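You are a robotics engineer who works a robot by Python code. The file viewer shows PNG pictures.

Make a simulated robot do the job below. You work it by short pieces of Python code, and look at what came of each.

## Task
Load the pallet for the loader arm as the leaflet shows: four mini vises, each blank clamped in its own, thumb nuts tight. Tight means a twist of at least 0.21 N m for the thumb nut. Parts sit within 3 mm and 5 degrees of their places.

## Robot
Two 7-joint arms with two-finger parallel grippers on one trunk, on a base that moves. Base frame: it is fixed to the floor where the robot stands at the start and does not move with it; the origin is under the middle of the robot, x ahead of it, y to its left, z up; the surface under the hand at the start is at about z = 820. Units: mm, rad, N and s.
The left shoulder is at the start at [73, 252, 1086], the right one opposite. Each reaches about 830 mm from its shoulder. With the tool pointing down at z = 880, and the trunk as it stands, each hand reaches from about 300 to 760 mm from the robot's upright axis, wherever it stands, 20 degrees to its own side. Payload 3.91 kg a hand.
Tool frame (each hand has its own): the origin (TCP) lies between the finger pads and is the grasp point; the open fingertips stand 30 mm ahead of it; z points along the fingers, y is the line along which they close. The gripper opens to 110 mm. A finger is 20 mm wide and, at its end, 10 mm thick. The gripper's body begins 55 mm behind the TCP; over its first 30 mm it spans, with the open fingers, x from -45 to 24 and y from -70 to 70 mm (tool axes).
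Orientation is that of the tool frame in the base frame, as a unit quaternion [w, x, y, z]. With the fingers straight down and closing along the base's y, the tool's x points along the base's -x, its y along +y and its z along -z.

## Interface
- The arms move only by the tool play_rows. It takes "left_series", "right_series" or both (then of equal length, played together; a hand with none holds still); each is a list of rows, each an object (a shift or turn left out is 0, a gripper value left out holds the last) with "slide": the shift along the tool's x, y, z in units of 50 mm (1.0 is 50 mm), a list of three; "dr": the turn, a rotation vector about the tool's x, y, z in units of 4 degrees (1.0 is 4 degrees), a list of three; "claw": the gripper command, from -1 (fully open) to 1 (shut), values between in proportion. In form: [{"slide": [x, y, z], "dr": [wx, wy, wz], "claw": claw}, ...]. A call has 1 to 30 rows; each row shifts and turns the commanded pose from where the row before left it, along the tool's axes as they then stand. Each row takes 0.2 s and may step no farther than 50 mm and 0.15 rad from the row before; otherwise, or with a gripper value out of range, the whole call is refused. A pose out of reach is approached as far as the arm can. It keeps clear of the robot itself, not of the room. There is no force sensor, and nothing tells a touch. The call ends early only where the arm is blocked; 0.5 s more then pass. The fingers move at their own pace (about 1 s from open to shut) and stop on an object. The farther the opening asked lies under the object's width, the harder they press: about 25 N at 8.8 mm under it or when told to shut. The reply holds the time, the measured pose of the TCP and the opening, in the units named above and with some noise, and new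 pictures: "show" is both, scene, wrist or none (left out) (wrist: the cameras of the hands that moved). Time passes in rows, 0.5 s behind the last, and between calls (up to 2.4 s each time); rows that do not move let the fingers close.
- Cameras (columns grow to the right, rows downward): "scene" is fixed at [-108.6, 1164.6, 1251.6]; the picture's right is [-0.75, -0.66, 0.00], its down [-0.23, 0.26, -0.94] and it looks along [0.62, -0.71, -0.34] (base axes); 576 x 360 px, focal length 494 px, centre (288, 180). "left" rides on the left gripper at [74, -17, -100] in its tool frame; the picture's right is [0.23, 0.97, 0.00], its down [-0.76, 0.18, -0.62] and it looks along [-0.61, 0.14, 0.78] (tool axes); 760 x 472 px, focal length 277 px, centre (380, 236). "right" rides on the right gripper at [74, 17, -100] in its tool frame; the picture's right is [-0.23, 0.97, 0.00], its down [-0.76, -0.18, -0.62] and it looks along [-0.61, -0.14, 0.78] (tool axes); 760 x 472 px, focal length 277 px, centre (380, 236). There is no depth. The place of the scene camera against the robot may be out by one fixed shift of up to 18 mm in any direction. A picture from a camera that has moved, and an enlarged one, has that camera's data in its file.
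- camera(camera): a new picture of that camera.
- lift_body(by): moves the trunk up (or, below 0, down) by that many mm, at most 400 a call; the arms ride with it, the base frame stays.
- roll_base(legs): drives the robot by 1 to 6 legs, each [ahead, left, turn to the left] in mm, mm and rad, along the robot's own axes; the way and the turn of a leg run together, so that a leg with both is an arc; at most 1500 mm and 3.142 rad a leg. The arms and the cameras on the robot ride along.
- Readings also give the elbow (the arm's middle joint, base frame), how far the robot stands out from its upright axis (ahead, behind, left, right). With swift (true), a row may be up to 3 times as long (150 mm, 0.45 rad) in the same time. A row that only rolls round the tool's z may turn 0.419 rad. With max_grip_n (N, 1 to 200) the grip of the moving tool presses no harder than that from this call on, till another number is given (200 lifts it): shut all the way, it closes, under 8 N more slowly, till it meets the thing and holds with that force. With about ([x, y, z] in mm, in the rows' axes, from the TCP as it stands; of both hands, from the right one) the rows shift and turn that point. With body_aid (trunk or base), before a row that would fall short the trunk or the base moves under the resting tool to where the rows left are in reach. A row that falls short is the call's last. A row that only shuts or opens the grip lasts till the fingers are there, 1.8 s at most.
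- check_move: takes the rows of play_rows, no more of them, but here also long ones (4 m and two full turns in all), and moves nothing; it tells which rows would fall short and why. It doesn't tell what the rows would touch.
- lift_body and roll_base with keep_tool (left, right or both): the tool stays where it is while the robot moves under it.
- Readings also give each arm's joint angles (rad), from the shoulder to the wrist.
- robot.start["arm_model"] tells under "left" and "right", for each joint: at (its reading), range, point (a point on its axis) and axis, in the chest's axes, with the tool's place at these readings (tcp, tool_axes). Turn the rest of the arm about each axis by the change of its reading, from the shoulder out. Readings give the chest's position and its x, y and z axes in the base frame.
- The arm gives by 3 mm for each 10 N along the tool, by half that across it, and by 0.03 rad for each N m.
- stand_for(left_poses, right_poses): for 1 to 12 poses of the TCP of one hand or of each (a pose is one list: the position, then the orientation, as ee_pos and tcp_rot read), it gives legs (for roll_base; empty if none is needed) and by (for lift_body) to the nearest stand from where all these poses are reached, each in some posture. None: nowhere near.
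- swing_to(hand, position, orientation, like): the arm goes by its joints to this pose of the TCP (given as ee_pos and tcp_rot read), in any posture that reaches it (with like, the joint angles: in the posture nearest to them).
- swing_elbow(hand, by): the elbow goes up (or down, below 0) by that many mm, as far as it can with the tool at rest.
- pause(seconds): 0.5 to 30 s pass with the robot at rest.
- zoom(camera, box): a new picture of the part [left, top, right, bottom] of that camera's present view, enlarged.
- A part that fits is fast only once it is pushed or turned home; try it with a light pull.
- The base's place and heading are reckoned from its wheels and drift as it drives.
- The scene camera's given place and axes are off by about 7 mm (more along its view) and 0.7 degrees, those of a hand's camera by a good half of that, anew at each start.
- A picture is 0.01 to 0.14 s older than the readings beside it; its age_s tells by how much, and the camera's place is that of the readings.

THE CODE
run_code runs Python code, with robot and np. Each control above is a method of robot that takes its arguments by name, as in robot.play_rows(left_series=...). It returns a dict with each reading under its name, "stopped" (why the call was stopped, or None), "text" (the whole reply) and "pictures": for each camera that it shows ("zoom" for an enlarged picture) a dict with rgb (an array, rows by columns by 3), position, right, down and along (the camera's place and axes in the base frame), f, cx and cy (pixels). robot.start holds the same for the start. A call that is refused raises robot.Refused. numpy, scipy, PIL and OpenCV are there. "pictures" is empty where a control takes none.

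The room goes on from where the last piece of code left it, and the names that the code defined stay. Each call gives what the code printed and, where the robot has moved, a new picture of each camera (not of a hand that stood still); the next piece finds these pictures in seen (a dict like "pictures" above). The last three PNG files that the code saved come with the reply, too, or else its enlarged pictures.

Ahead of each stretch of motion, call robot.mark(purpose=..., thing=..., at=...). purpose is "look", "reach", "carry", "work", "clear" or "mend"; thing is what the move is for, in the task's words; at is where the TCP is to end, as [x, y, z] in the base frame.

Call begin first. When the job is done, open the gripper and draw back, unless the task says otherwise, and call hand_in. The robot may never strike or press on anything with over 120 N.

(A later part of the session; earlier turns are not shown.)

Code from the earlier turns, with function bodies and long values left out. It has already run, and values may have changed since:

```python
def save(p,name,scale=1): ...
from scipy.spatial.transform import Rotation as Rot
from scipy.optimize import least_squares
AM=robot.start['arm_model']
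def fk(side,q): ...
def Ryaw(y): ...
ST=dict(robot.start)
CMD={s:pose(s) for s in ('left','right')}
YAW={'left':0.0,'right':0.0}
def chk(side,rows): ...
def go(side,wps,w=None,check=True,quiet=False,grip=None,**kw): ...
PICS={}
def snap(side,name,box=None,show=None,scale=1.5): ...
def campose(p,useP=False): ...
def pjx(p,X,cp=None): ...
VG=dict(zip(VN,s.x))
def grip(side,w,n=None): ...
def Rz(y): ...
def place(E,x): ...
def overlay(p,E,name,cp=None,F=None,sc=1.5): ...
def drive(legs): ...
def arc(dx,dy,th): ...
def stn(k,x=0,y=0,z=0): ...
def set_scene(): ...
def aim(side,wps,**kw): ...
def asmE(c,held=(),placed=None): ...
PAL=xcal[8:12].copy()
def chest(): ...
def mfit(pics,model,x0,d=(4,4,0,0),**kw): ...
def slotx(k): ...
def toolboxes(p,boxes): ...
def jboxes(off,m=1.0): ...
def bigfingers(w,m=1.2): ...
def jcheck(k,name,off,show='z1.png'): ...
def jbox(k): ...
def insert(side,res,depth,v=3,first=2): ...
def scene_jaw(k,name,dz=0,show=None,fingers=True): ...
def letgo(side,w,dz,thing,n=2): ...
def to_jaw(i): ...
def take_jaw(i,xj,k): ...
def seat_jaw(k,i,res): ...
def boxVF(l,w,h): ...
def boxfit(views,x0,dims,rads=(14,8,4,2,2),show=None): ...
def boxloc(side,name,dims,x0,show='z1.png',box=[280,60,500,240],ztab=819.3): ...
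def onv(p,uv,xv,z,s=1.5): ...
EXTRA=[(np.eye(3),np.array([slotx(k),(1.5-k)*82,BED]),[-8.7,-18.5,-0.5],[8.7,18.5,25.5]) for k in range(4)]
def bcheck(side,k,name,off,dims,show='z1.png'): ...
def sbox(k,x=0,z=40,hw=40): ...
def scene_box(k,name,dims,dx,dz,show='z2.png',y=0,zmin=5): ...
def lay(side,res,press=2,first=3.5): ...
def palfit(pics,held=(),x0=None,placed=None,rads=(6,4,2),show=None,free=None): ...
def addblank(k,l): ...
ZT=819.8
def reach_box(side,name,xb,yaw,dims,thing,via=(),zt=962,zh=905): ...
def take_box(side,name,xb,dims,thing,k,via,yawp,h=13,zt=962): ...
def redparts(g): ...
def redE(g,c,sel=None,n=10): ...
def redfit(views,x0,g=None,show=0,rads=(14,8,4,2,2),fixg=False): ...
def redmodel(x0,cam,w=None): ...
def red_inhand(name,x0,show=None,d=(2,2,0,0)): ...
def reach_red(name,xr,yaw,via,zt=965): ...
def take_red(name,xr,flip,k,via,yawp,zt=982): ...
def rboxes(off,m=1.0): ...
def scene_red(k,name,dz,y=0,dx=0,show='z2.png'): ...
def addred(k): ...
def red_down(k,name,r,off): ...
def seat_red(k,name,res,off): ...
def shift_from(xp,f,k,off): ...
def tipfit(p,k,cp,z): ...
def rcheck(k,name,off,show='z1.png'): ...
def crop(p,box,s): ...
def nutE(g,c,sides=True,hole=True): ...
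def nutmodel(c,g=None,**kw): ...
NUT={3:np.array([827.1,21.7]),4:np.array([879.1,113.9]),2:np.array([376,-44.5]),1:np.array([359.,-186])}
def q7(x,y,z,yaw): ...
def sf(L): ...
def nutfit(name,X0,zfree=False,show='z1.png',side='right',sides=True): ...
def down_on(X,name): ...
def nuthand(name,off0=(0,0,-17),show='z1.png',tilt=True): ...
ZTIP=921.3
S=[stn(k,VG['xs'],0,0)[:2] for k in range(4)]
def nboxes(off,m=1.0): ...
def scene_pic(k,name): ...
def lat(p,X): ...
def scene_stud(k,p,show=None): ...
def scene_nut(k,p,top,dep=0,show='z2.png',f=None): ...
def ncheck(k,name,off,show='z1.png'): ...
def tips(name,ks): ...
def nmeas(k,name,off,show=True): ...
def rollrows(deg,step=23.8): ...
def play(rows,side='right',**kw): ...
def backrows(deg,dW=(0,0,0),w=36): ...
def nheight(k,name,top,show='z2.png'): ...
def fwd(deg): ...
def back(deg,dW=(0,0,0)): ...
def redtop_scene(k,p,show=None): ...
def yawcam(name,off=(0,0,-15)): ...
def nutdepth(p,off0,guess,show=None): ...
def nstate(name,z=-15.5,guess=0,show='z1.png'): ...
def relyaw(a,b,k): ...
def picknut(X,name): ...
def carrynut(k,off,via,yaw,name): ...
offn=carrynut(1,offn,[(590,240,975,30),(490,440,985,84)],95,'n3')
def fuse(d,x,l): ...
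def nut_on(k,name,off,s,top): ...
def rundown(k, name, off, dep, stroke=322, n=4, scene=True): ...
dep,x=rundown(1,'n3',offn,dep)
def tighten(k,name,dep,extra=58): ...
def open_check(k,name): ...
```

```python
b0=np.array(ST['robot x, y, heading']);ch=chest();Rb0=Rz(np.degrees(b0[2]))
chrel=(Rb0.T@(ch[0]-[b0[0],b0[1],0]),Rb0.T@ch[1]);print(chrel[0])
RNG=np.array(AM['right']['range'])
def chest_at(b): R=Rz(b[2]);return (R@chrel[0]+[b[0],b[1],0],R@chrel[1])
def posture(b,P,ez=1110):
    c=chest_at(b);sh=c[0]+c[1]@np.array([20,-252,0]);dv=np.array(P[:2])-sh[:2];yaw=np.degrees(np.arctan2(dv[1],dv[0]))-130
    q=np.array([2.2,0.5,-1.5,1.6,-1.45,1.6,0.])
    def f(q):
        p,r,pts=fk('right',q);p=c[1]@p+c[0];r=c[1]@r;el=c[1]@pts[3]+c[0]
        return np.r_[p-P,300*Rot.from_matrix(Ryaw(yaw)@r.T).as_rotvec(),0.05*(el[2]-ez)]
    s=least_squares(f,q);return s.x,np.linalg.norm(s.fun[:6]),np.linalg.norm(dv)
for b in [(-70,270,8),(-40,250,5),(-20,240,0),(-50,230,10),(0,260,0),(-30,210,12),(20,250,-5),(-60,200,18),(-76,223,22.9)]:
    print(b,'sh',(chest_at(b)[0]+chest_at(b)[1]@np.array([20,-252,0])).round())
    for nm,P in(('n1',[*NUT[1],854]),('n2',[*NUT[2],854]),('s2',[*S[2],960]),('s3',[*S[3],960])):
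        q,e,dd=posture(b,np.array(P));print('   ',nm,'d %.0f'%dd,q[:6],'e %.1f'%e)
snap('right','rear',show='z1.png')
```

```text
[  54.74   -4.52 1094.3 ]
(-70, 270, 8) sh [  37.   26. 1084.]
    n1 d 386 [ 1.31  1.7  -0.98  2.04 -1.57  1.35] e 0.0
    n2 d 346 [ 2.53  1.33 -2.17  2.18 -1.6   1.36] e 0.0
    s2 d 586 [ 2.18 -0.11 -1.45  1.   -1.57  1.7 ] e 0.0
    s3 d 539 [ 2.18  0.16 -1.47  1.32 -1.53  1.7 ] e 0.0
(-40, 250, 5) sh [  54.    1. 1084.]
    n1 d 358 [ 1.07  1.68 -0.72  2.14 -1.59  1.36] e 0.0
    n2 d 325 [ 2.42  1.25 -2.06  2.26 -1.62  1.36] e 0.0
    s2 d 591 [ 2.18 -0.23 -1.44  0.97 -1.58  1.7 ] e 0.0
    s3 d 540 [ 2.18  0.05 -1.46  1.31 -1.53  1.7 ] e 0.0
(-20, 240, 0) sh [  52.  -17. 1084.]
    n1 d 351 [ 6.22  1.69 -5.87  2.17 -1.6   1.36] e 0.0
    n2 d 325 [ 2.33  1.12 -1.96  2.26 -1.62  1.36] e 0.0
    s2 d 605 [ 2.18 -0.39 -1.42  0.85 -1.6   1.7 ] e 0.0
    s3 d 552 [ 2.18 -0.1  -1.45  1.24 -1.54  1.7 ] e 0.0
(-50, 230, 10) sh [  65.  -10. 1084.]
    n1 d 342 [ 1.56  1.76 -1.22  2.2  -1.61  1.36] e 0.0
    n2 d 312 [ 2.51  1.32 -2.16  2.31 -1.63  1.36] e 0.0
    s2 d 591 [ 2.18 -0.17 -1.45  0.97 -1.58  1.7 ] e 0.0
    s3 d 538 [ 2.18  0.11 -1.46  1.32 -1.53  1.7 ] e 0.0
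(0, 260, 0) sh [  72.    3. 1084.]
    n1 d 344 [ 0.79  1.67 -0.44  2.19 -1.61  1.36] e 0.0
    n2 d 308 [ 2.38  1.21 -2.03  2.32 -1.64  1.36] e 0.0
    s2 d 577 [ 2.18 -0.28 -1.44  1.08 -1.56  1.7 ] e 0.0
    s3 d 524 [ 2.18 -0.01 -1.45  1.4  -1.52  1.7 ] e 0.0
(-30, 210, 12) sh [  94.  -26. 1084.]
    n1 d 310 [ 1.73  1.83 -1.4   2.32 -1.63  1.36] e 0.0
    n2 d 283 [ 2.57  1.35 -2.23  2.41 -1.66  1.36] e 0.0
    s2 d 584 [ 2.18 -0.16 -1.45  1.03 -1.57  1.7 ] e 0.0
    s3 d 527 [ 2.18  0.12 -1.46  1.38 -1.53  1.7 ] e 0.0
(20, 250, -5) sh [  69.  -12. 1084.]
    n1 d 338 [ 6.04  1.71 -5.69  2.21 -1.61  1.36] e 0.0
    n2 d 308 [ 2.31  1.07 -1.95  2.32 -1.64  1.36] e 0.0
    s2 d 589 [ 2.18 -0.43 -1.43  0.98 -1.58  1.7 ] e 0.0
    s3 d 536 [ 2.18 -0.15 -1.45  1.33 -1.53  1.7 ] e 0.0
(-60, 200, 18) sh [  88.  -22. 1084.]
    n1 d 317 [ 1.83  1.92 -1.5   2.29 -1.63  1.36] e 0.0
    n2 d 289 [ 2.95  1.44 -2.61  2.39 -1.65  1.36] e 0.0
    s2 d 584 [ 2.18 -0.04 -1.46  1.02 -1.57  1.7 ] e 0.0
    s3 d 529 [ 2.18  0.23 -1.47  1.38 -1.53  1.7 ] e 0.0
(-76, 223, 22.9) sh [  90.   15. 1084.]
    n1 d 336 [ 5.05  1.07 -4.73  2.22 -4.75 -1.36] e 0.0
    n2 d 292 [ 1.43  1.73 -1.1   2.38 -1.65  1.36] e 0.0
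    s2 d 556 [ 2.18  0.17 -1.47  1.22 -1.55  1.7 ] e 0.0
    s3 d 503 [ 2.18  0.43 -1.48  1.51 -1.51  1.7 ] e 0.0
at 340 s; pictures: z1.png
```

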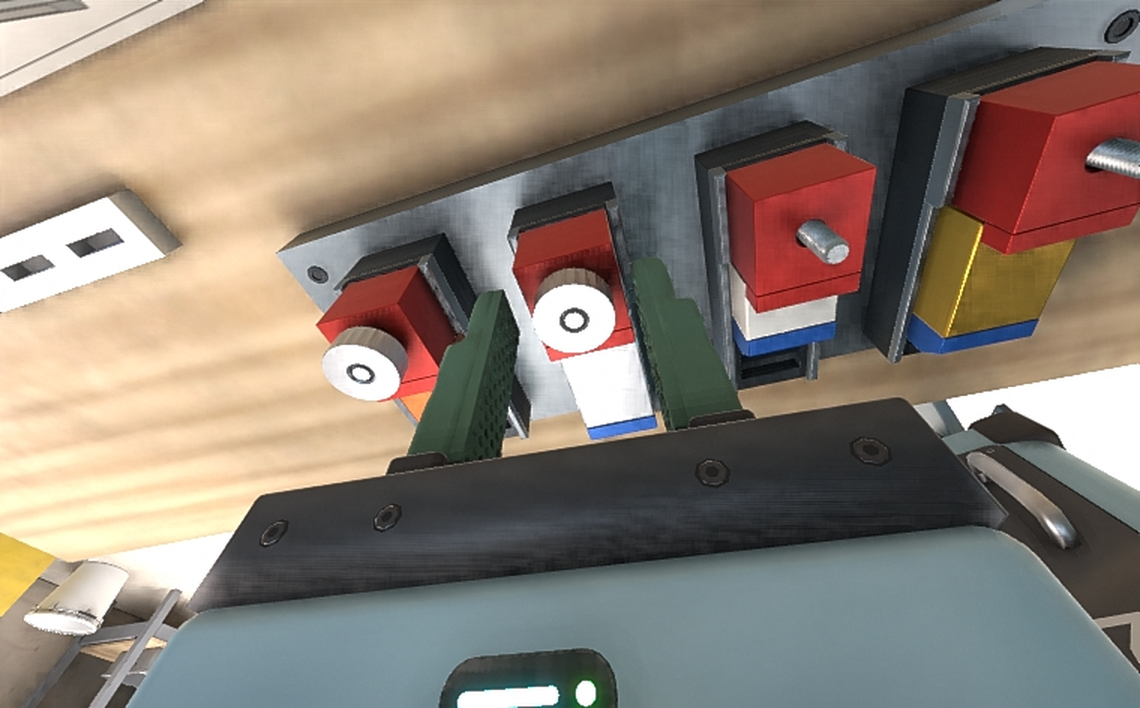

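```python
P=CMD['right'][0]
ok=go('right',[(P[0],P[1],978,YAW['right'])],v=22)
if ok:
    robot.mark(purpose='reach',thing='thumb nut',at=[376.,-44.,854.])
    b0=np.array(ST['robot x, y, heading']);dxy=Rz(-np.degrees(b0[2]))@np.array([-60-b0[0],262-b0[1],0])
    leg=arc(dxy[0],dxy[1],np.radians(10)-b0[2]);print(leg)
    drive([leg])
    f=snap('right','N0f');held=toolboxes(f,bigfingers(f['w']));overlay(f,place(asmE(Rz(PAL[3]).T@(campose(f)[0]-PAL[:3]),[],None),PAL),'z1.png')
```

```text
right P [473.5 498.3 979.5] yaw 179.43 tilt [-0.11  0.  ] err [0.17 0.65 1.5 ] w 43.9 q [ 2.46  0.12 -1.69  1.74 -1.23  1.45  1.98] t 340.8
[np.float64(-172.45383362435803), np.float64(9.691894547494503), np.float64(-0.22446707480056707)]
None [-61.2, 258.4, 0.171] [-7.0, 266.3, 1095.2]
left P [ 327.5  708.7 1147.5] yaw -10.21 tilt [0. 0.] err [0. 0. 0.] w 49.5 q [ 2.76  1.05 -1.67  1.65  1.95 -2.    0.31] t 342.6
right P [339.1 370.6 979.2] yaw 166.22 tilt [-0.11  0.01] err [0. 0. 0.] w 43.9 q [ 2.46  0.12 -1.69  1.74 -1.23  1.45  1.98] t 342.6
at 343 s; pictures: scene, right, left, z1.png
```

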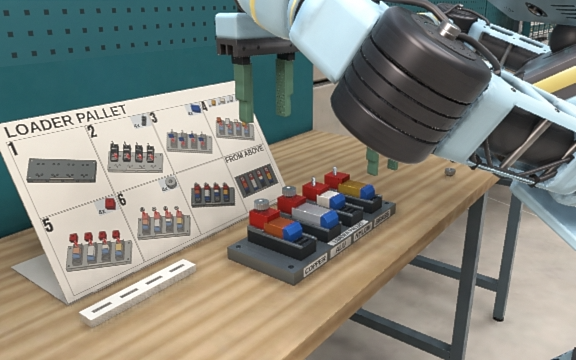

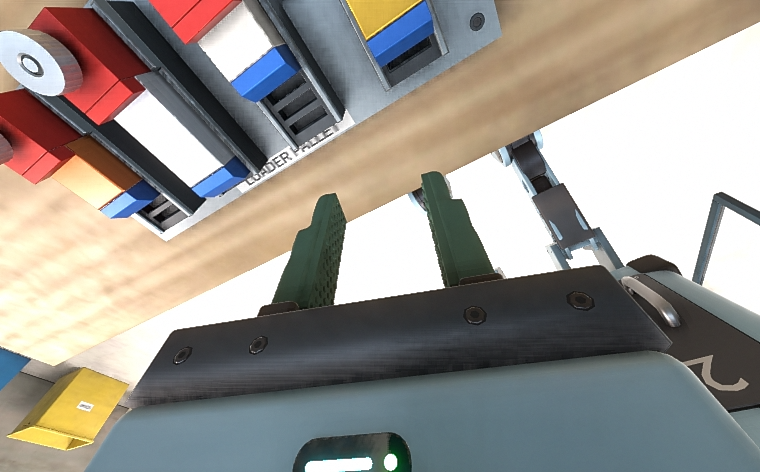

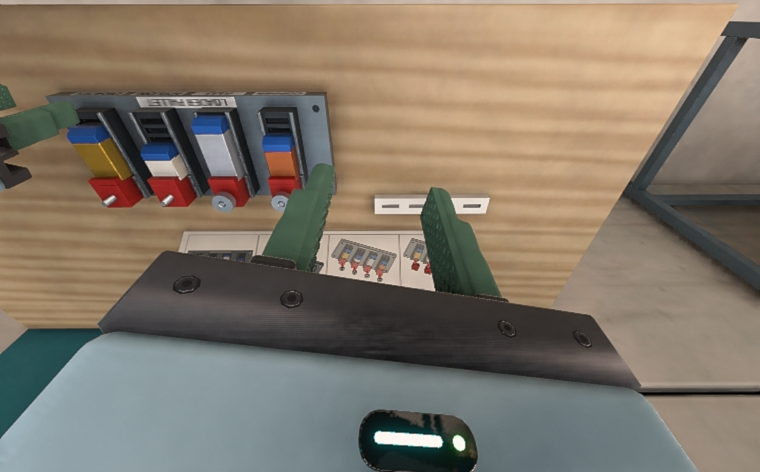

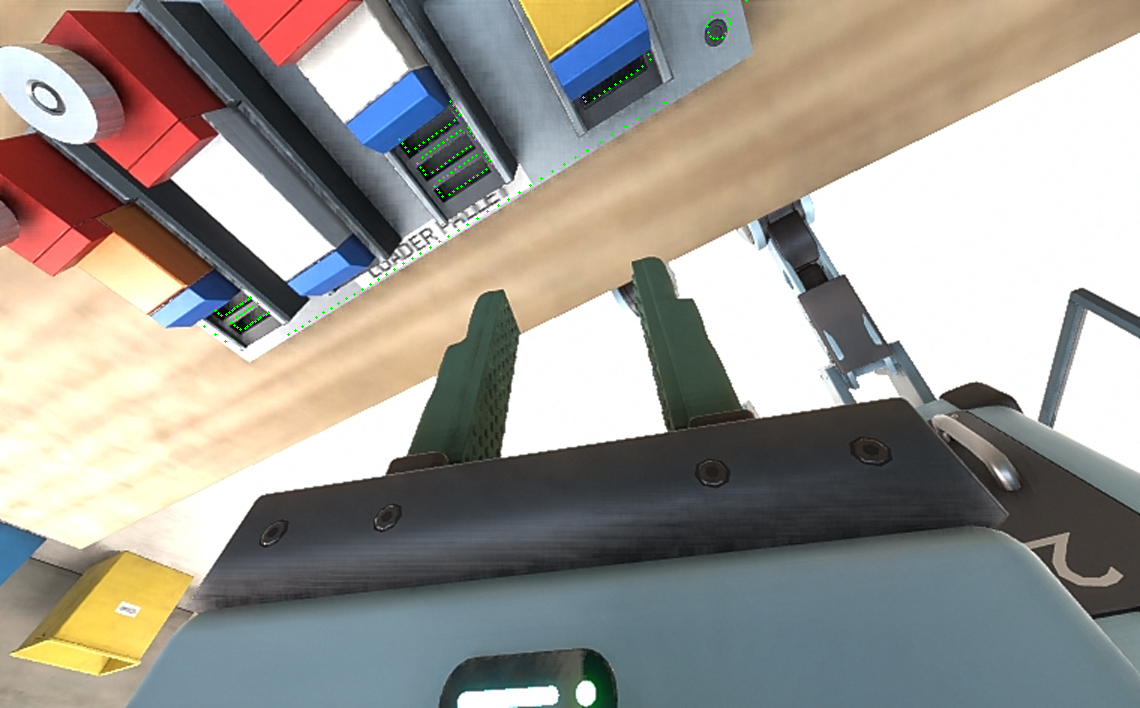

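```python
def palfree(f,x0,held=(),show=None,d=(3,3,0,0)):
    x0=np.array(x0,float);Rp=Rz(x0[3]);c=Rp.T@(campose(f)[0]-x0[:3]);hb=[(Rp.T@R,Rp.T@(t-x0[:3]),lo,hi) for R,t,lo,hi in held]
    E=asmE(c,hb,None);x,info=mfit([f],lambda x:place(E,x),x0,d=d,rads=(6,4,2,2),prior=lambda x:np.array([(x[2]-PAL[2])/0.3]),show=show);print(x,info);return x
f=PICS['N0f'];xr=palfree(f,np.array(PAL)+[-3,0,0,0],toolboxes(f,bigfingers(f['w'])),'z1.png')
l=snap('left','N0l',[40,70,360,270]);xl=palfree(l,xr,toolboxes(l,bigfingers(l['w'])),'z2.png',d=(1.5,1.5,0,0))
```

```text
[426.35 457.17 844.43   2.86] n=185/225 med=0.15px score 161
[429.47 454.18 843.59   2.84] n=193/208 med=0.15px score 148
at 343 s; pictures: z1.png, z2.png
```

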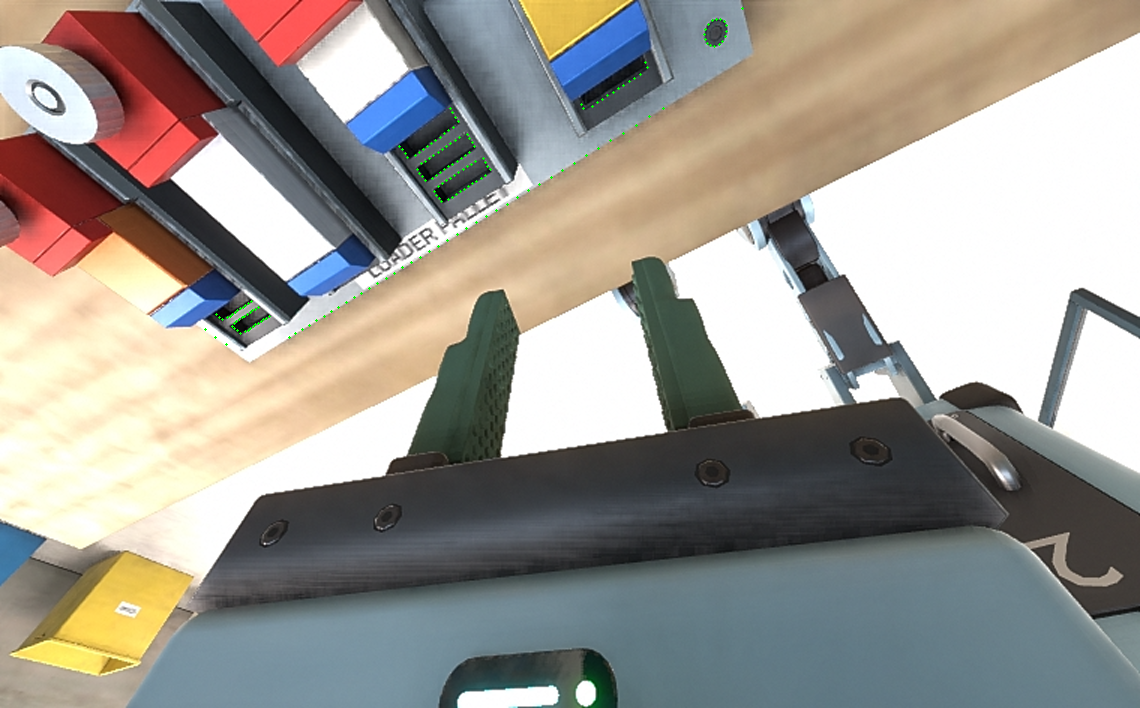

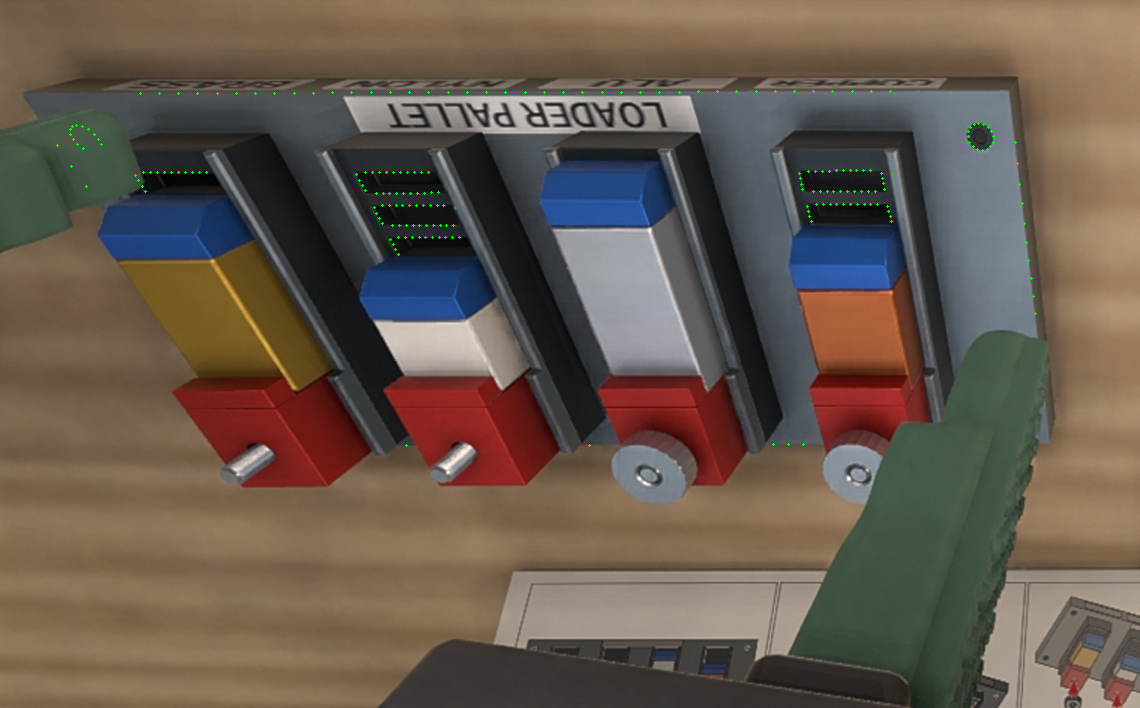

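```python
PAL[:]=[427.5,456.2,844.2,2.86];set_scene();S=[stn(k,VG['xs'],0,0)[:2] for k in range(4)]
NUT[2]=np.array([375.,-43.5]);NUT[1]=np.array([358.,-185.])
p=snap('scene','n2s',[425,155,485,190],show='z2.png');
robot.mark(purpose='reach',thing='thumb nut',at=[375.,-43.,854.])
ok=aim('right',[(365,200,970,-155),(375,-25,912,-88),(*NUT[2],888,-80)],v=40,rad=[70,20])
print(ST['right_elbow'])
if ok: X,off=nutfit('n2a',np.r_[NUT[2],ZT+16.3])
```

```text
right P [378.1 -45.6 887.8] yaw -79.86 tilt [0.06 0.25] err [2.07 0.73 1.24] w 43.9 q [ 2.21  1.43 -1.7   2.25 -1.58  1.53 -0.76] t 346.9
[181.8, -287.3, 1086.1]
nut [371.79 -46.86 836.1 ] n=83/84 med=0.75px in tool [ -0.53  -6.75 -51.02]
at 347 s; pictures: scene, right, z2.png, z1.png
```

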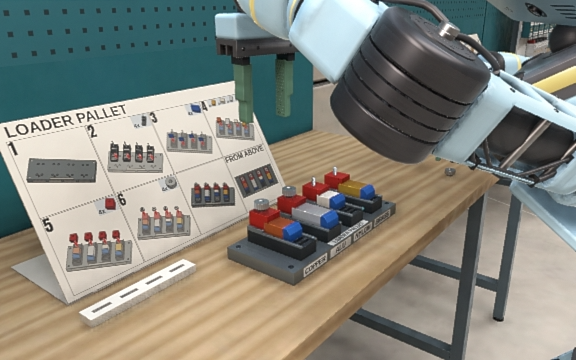

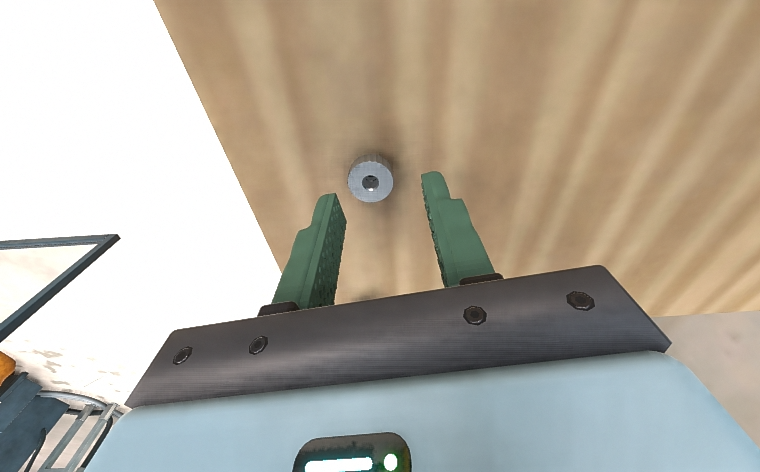

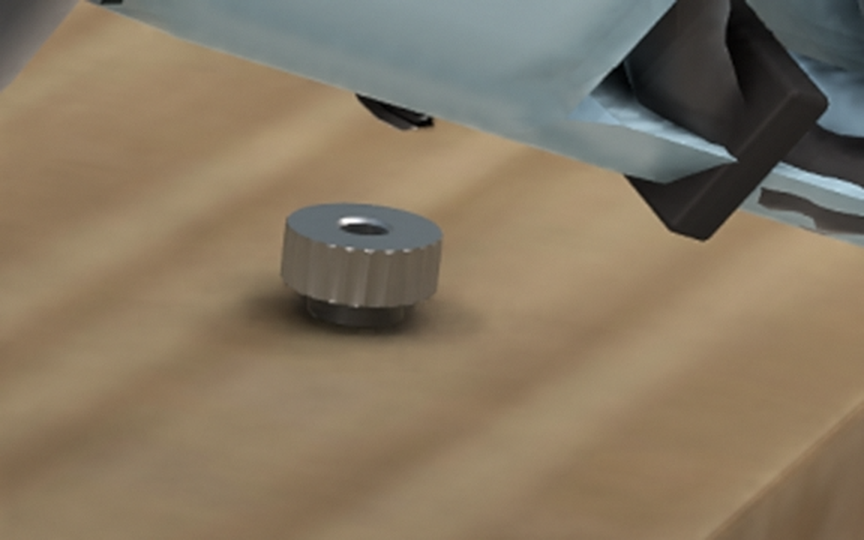

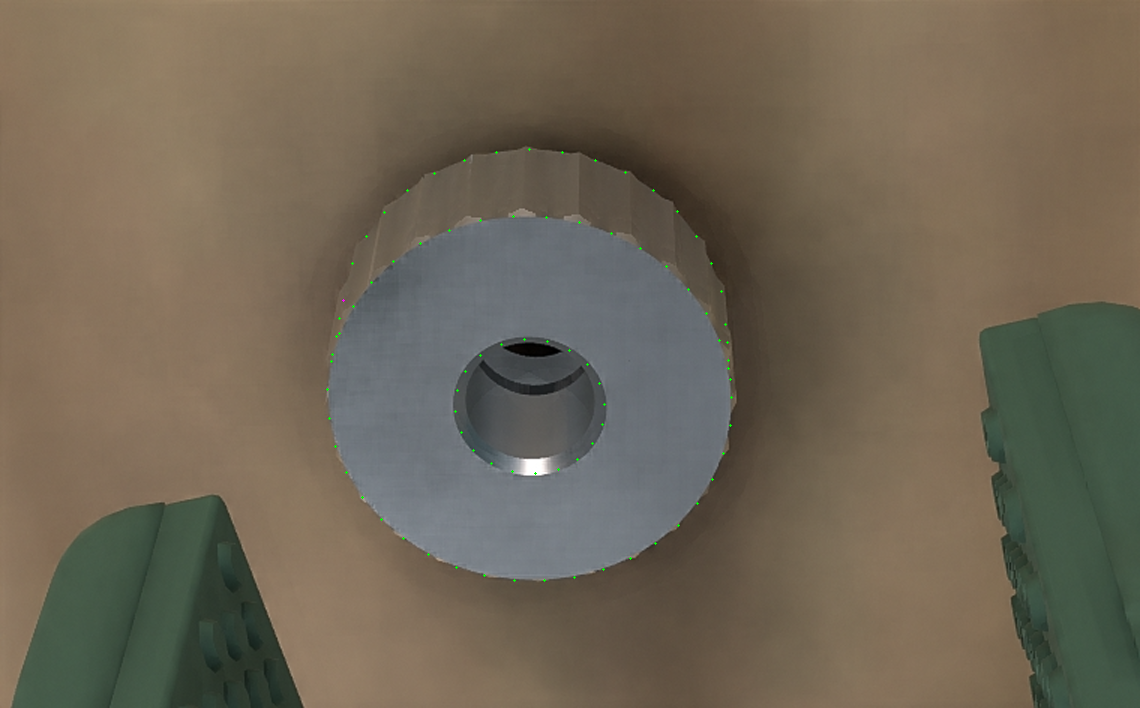

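```python
offn=picknut(X,'n2')
f=PICS['n2bf'];print(pjx(f,[*NUT[1],ZT+16.3]));save(f,'z2.png',1.5)
```

```text
right P [370.7 -46.4 854. ] yaw -79.86 tilt [0.16 0.01] err [1.33 0.27 0.77] w 43.9 q [ 2.13  1.44 -1.74  2.26 -1.66  1.46 -0.74] t 348.0
nut [372.17 -46.11 836.8 ] n=78/84 med=0.32px in tool [  1.14   0.49 -17.83]
right P [371.7 -45.7 853.9] yaw -79.86 tilt [0.16 0.01] err [1.65 2.01 0.67] w 26.8 q [ 2.13  1.44 -1.74  2.26 -1.66  1.45 -0.75] t 348.6
  allow [3.665, -2.269]
in hand [  0.21  -0.04 -17.47] n=65/68 med=0.40px score 39 with tilt [  0.2   -0.04 -17.45  -0.24   0.02] n=67/68 med=0.36px
[[374.32 354.29]]
at 349 s; pictures: scene, right, z1.png, z2.png
```

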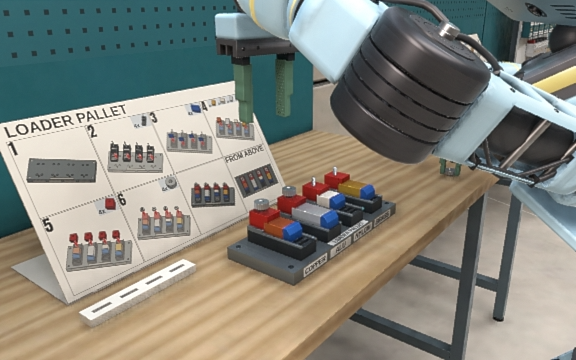

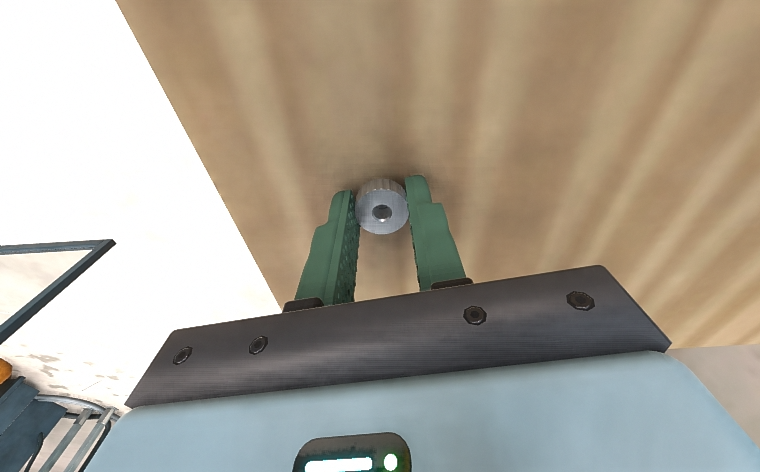

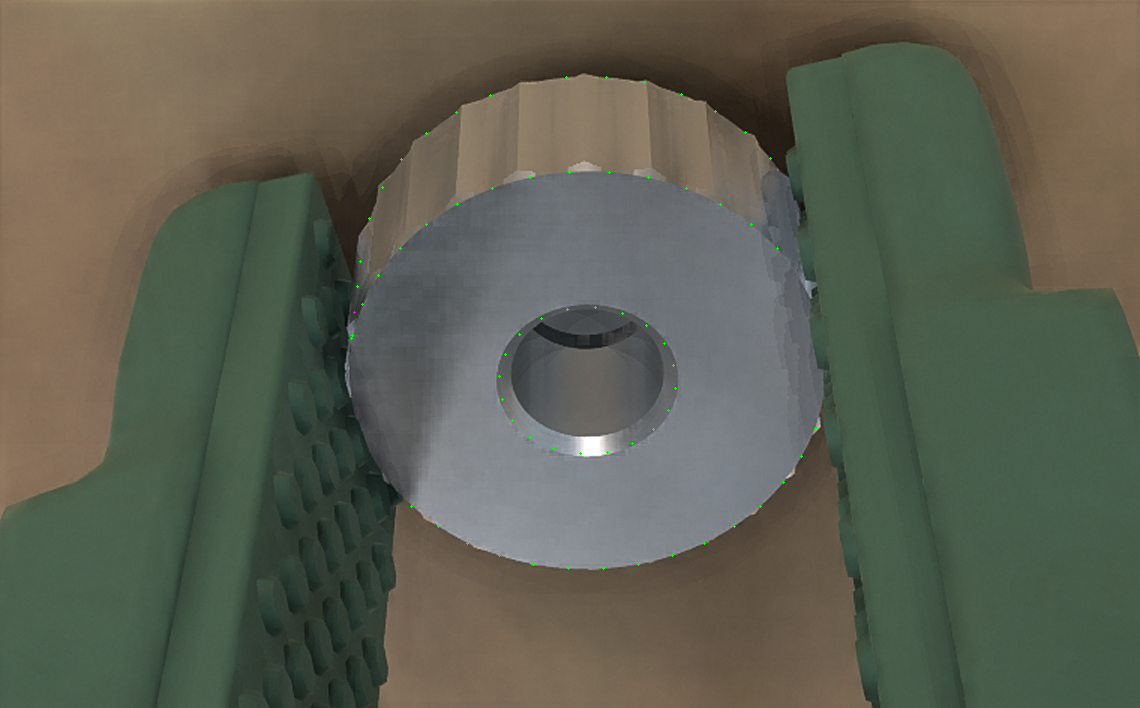

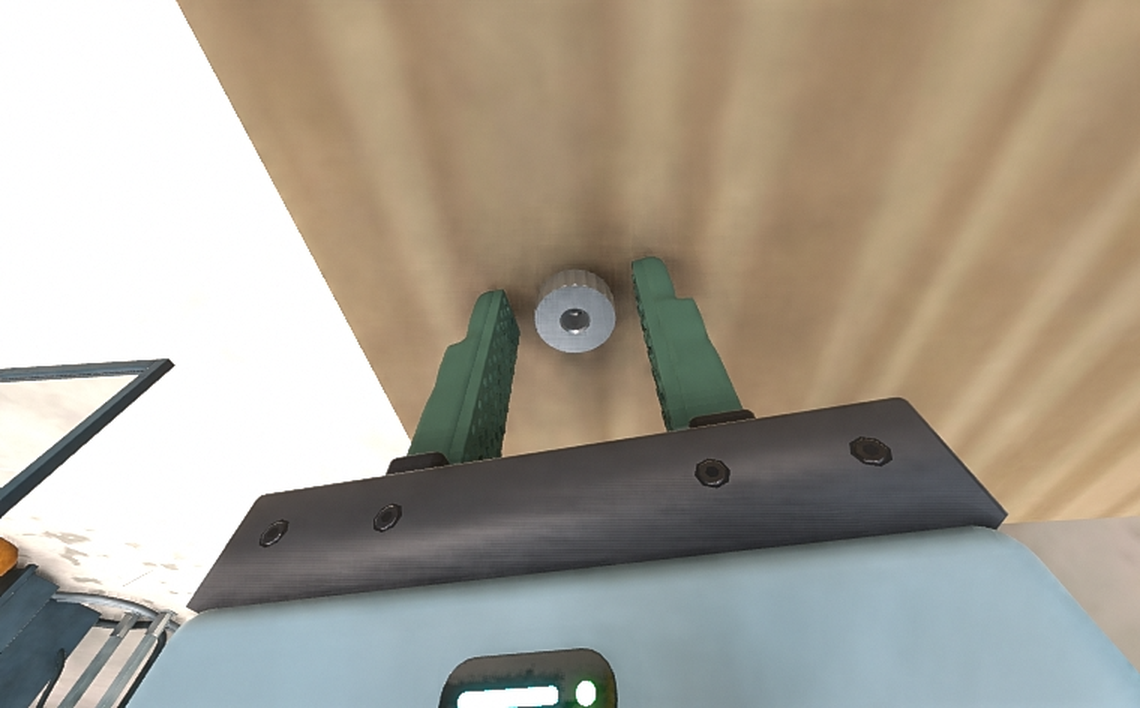

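```python
offn=carrynut(2,offn,[(430,200,980,5)],54,'n2')
p=scene_pic(2,'n2es');scene_stud(2,p,show='z3.png')
d,x,l=nmeas(2,'n2g',offn);s,top=fuse(d,x,l)
```

```text
right P [472.2 416.1 961.7] yaw 54.26 tilt [0.2 0.1] err [ 1.14 -0.17  1.43] w 26.8 q [ 2.27 -0.06 -1.59  1.09 -1.43  1.62 -2.76] t 352.8
[5.76, -0.175] [368.7, 125.7, 1132.1]
in hand [  0.2   -0.04 -17.44] n=65/68 med=0.39px score 40 with tilt [  0.19  -0.03 -17.44  -0.22   0.01] n=63/68 med=0.40px
scene stud [-0.33  0.09] n=43/44 med=0.19px score 25
pal [425.63 454.74 844.34   2.88] n=157/222 med=0.21px score 134 shift [ 0.48 -1.63] gap 6.21 tilt [0.15 0.15]
  by tip [ 1.48 -1.86] n=30/30 med=0.22px score 28
scene nut lat, top over tip [-0.36 22.7 ] n=20/22 med=0.37px score 16 l [-0.79 -0.61]
  hand lateral -0.62
  -> shift [ 0.77 -1.54] top 22.70
at 353 s; pictures: scene, right, z1.png, z3.png, z2.png
```

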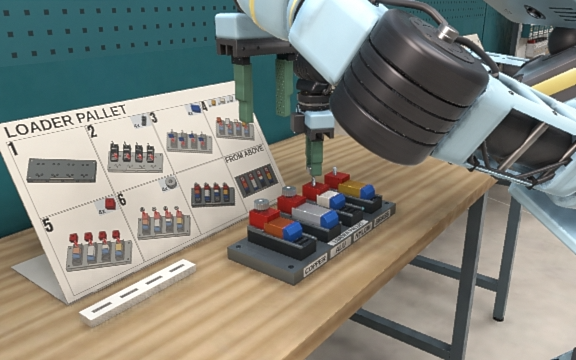

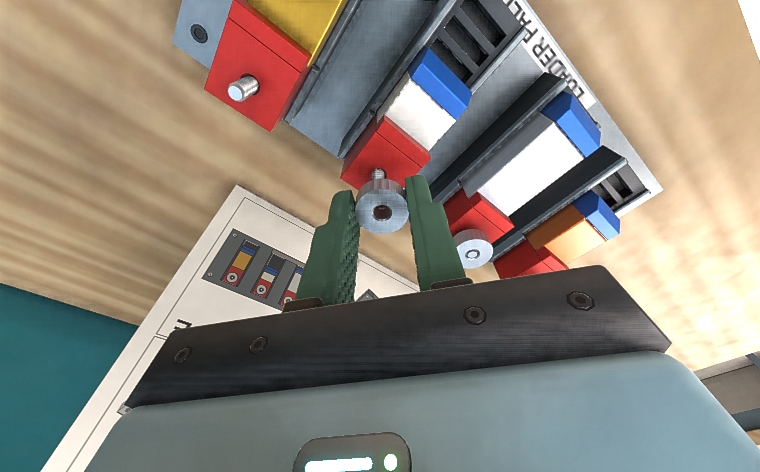

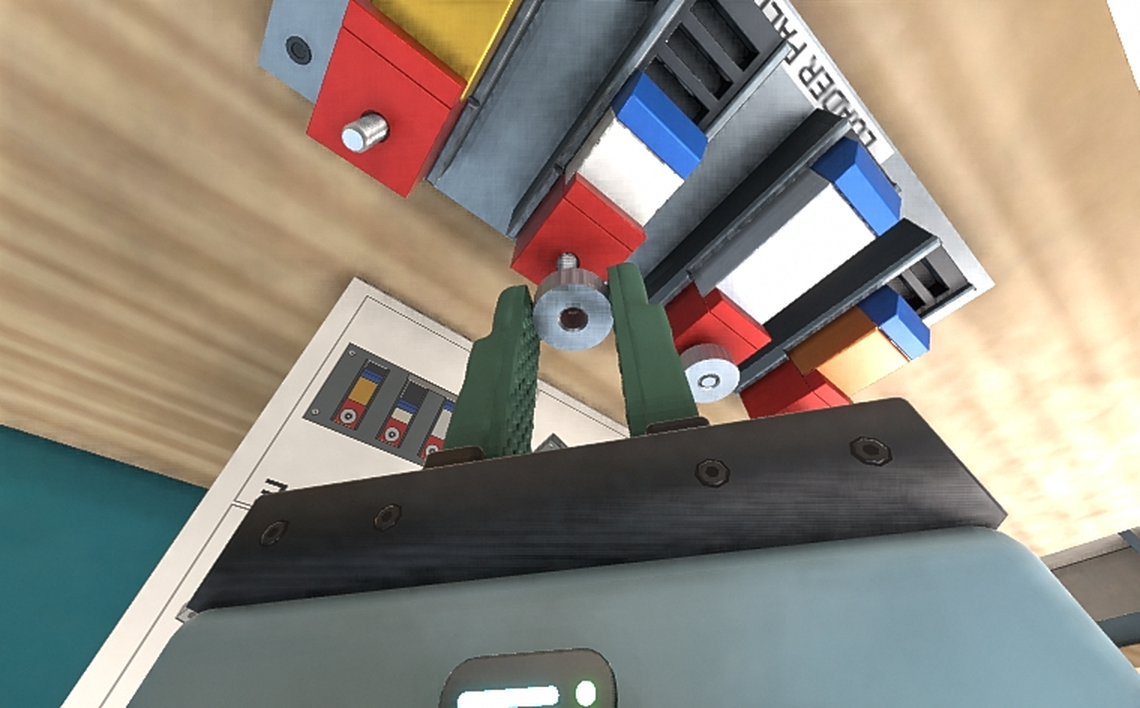

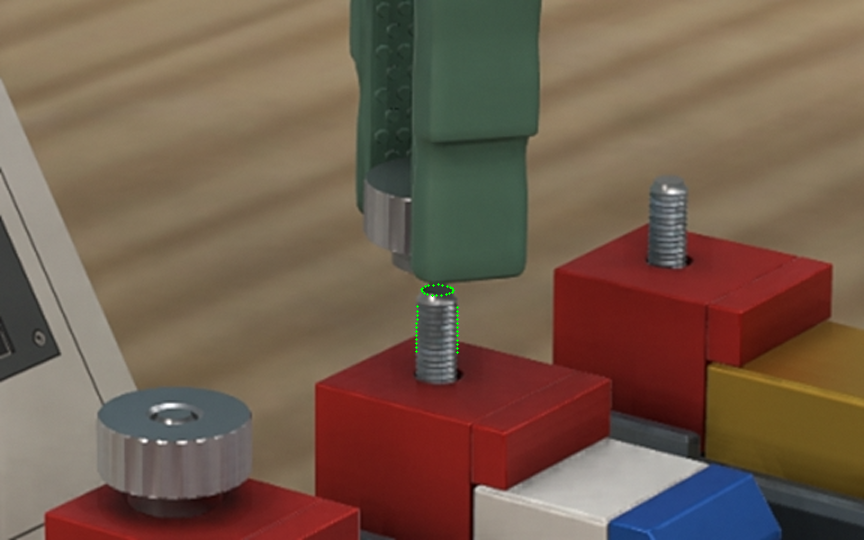

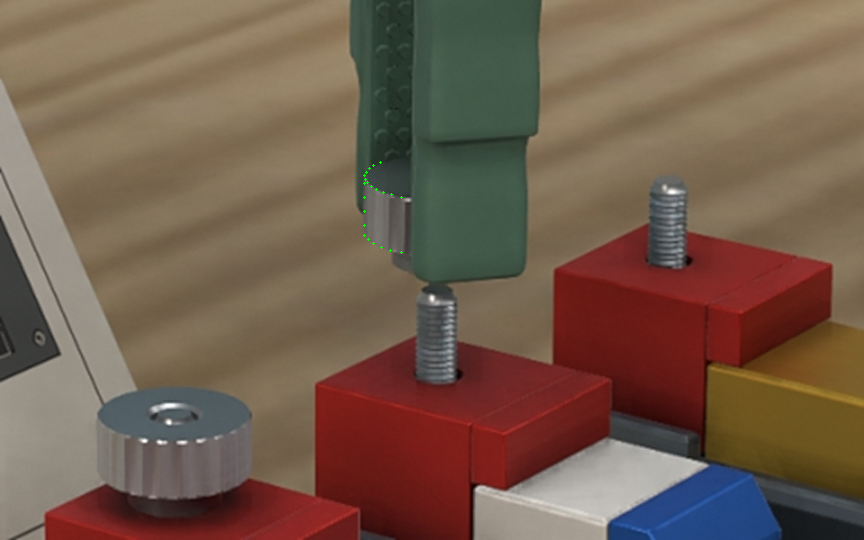

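```python
PAL[:2]=[426.6,455.6];set_scene();S=[stn(k,VG['xs'],0,0)[:2] for k in range(4)];scene_stud(2,PICS['n2es'])
dep=nut_on(2,'n2',offn,np.array([0.9,-1.55]),top)
```

```text
scene stud [-0.33  0.09] n=43/44 med=0.19px score 25
right P [473.5 415.3 955.9] yaw 54.16 tilt [-0.15 -0.21] err [ 1.54  0.58 -0.16] w 26.8 q [ 2.26 -0.06 -1.59  1.08 -1.43  1.62 -2.77] t 354.0
pal [425.37 455.4  844.89   2.88] n=154/217 med=0.23px score 132 shift [-1.07 -0.04] gap 1.55 tilt [-0.22 -0.13]
  by tip [ 0.23 -0.34] n=30/30 med=0.15px score 29
scene nut lat, top over tip [-0.61 18.74] n=22/22 med=0.47px score 16 l [-0.79 -0.61]
  hand lateral -0.87
  -> shift [-0.78  0.05] top 18.39
right P [473.2 416.5 950.1] yaw 54.16 tilt [-0.15 -0.21] err [ 2.02  1.73 -0.07] w 26.8 q [ 2.25 -0.06 -1.59  1.09 -1.43  1.61 -2.77] t 355.0
pal [426.15 455.35 844.34   2.89] n=154/217 med=0.23px score 132 shift [-0.28 -0.25] gap -4.09 tilt [-0.21 -0.23]
  by tip [ 0.76 -0.43] n=30/30 med=0.15px score 28
scene nut lat, top over tip [ 0.11 12.69] n=21/22 med=0.27px score 15 l [-0.79 -0.61]
  hand lateral -0.38
  -> shift [ 0.12 -0.08] top 12.55
right P [472.8 416.4 943.5] yaw 54.00 tilt [-0.1  -0.05] err [1.55 1.68 3.28] w 26.8 q [ 2.24 -0.06 -1.6   1.09 -1.44  1.6  -2.76] t 356.2
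   n2l [  0.19  -0.05 -17.5 ] depth 4.98 n=30/30 med=0.12px score 29 phase 6.9 (0.08) w 26.8 yaw read 54.00 cam 53.95 cmd 53.98
  top over tip 5.19 lat -0.38 n=20/21 med=0.42px score 14
at 356 s; pictures: scene, right, z1.png, z2.png
```

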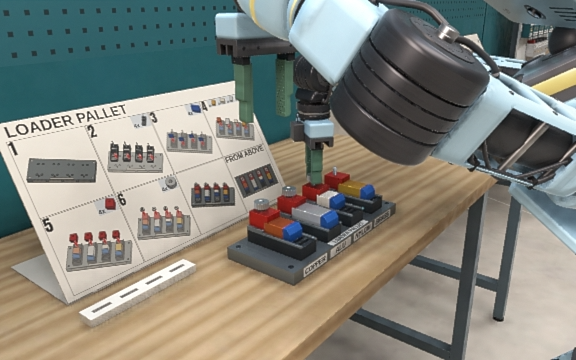

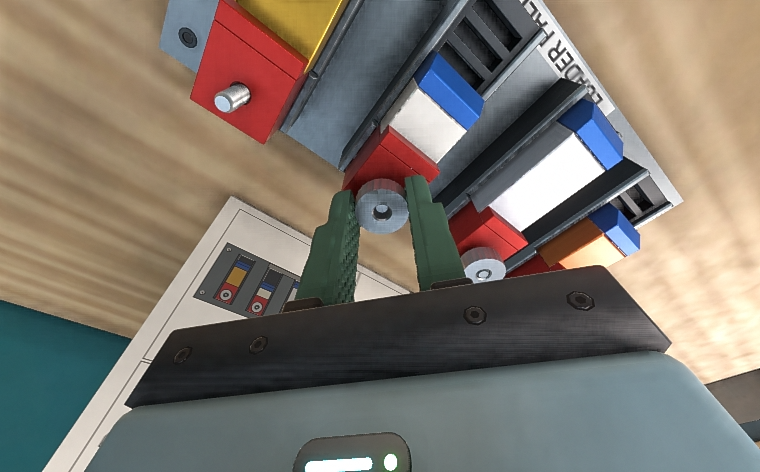

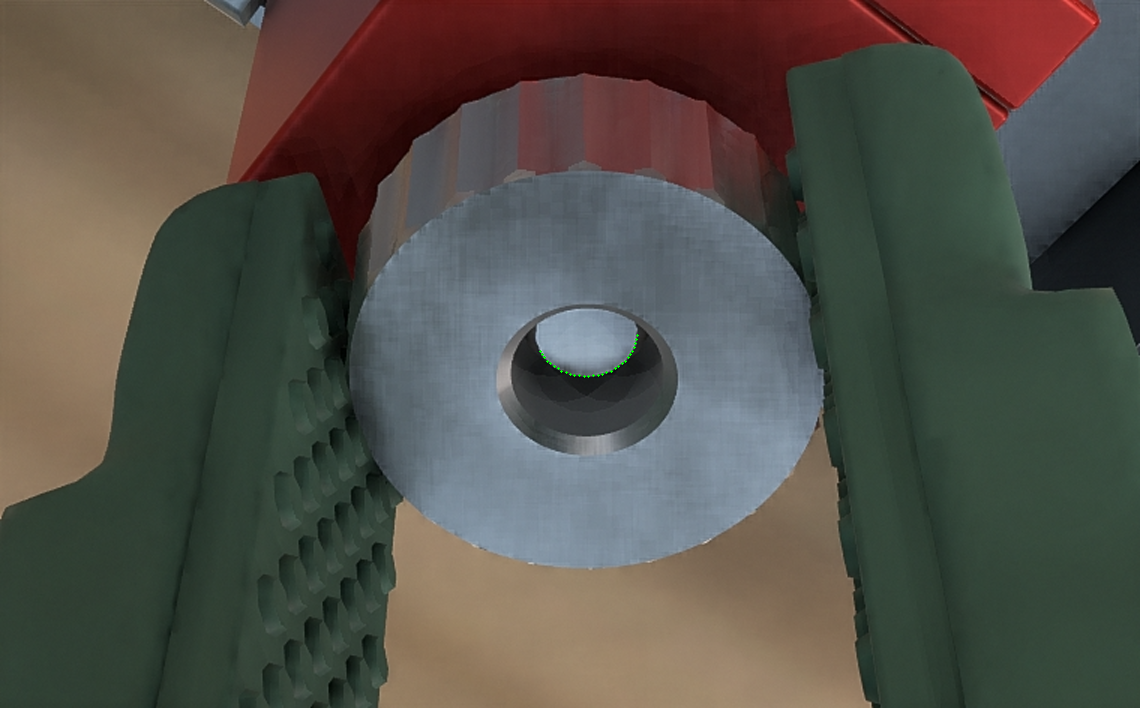

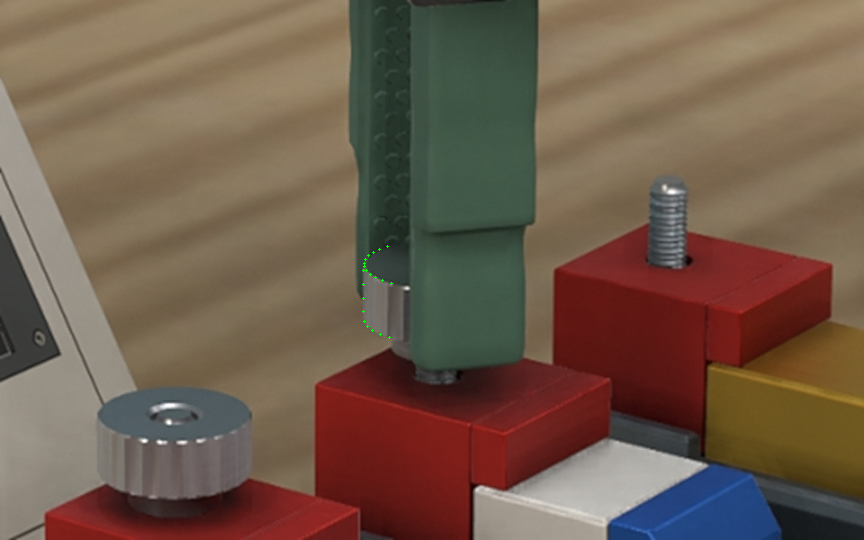

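```python
dep,x=rundown(2,'n2',offn,dep)
```

```text
right P [473.  415.9 942. ] yaw 91.78 tilt [ 0.24 -0.08] err [1.6  1.04 1.78] w 26.7 q [ 2.41 -0.1  -1.92  1.09 -1.13  1.39  2.81] t 359.8
  allow [0.175, -5.76]
   n2p0 [  0.13  -0.06 -17.41] depth 3.90 n=30/30 med=0.10px score 29 phase 5.5 (0.09) w 26.7 yaw read 91.78 cam 91.88 cmd 91.98
  top over tip 3.92 lat -0.14 n=46/48 med=0.29px score 35
right P [471.7 417.1 939.1] yaw 54.26 tilt [0.2 0.1] err [0.3  2.24 0.79] w 35.9 q [ 2.2  -0.06 -1.59  1.1  -1.48  1.59 -2.76] t 363.6
  allow [5.76, -0.175]
   n2r0 [ -0.26  -1.23 -14.39] depth 3.88 n=30/30 med=0.12px score 29 phase 11.4 (0.13) w 35.9 yaw read 54.26 cam 54.19 cmd 53.98
right P [474.1 416.3 936.5] yaw 91.62 tilt [-0.    0.16] err [ 2.7   1.44 -1.81] w 25.4 q [ 2.41 -0.09 -1.92  1.1  -1.13  1.39  2.81] t 367.5
  allow [0.175, -5.76]
   n2p1 [ -0.43  -0.06 -14.2 ] depth 2.78 n=30/30 med=0.10px score 29 phase 4.5 (0.09) w 25.4 yaw read 91.62 cam 91.59 cmd 91.98
  top over tip 2.75 lat -0.37 n=41/44 med=0.31px score 33
right P [472.3 416.1 937.8] yaw 54.26 tilt [-0.1  -0.05] err [ 0.48  1.71 -0.72] w 36.4 q [ 2.21 -0.06 -1.58  1.09 -1.48  1.6  -2.77] t 371.3
  allow [5.76, -0.175]
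   n2r1 [ -0.43  -1.07 -15.54] depth 2.72 n=30/30 med=0.13px score 29 phase 10.2 (0.12) w 36.4 yaw read 54.26 cam 54.20 cmd 53.98
right P [472.7 416.9 937.9] yaw 91.78 tilt [0.08 0.08] err [ 0.88  2.51 -0.62] w 25.4 q [ 2.39 -0.09 -1.89  1.1  -1.16  1.4   2.82] t 375.8
  allow [0.175, -5.76]
   n2p2 [ -0.1   -0.06 -15.6 ] depth 1.67 n=30/30 med=0.09px score 29 phase 1.3 (0.10) w 25.4 yaw read 91.78 cam 91.63 cmd 91.98
  top over tip 1.63 lat -0.39 n=41/44 med=0.36px score 28
right P [473.  416.6 938.2] yaw 54.00 tilt [0.05 0.15] err [0.87 2.7  0.62] w 36.4 q [ 2.2  -0.06 -1.58  1.1  -1.49  1.6  -2.76] t 380.2
  allow [5.76, -0.175]
   n2r2 [  0.07   0.48 -16.27] depth 1.64 n=30/30 med=0.12px score 29 phase 9.8 (0.13) w 36.4 yaw read 54.00 cam 53.86 cmd 53.98
right P [473.7 414.5 936.7] yaw 91.46 tilt [ 0.08 -0.08] err [ 1.57  0.6  -0.88] w 25.4 q [ 2.38 -0.08 -1.88  1.1  -1.18  1.41  2.83] t 384.1
  allow [0.175, -5.76]
   n2p3 [ -0.06  -0.05 -15.7 ] depth 0.57 n=30/30 med=0.11px score 29 phase 3.1 (0.12) w 25.4 yaw read 91.46 cam 91.33 cmd 91.98
  top over tip 0.66 lat -0.18 n=46/48 med=0.36px score 33
right P [472.2 415.8 935.2] yaw 53.75 tilt [ 0.15 -0.05] err [ 0.25  1.73 -0.71] w 36.5 q [ 2.19 -0.06 -1.58  1.1  -1.49  1.59 -2.75] t 387.9
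  allow [5.76, -0.175]
   n2r3 [  0.3   -0.58 -14.78] depth 0.53 n=30/30 med=0.11px score 30 phase 10.6 (0.13) w 36.5 yaw read 53.75 cam 53.82 cmd 53.98
at 388 s; pictures: scene, right, z1.png, z2.png
```

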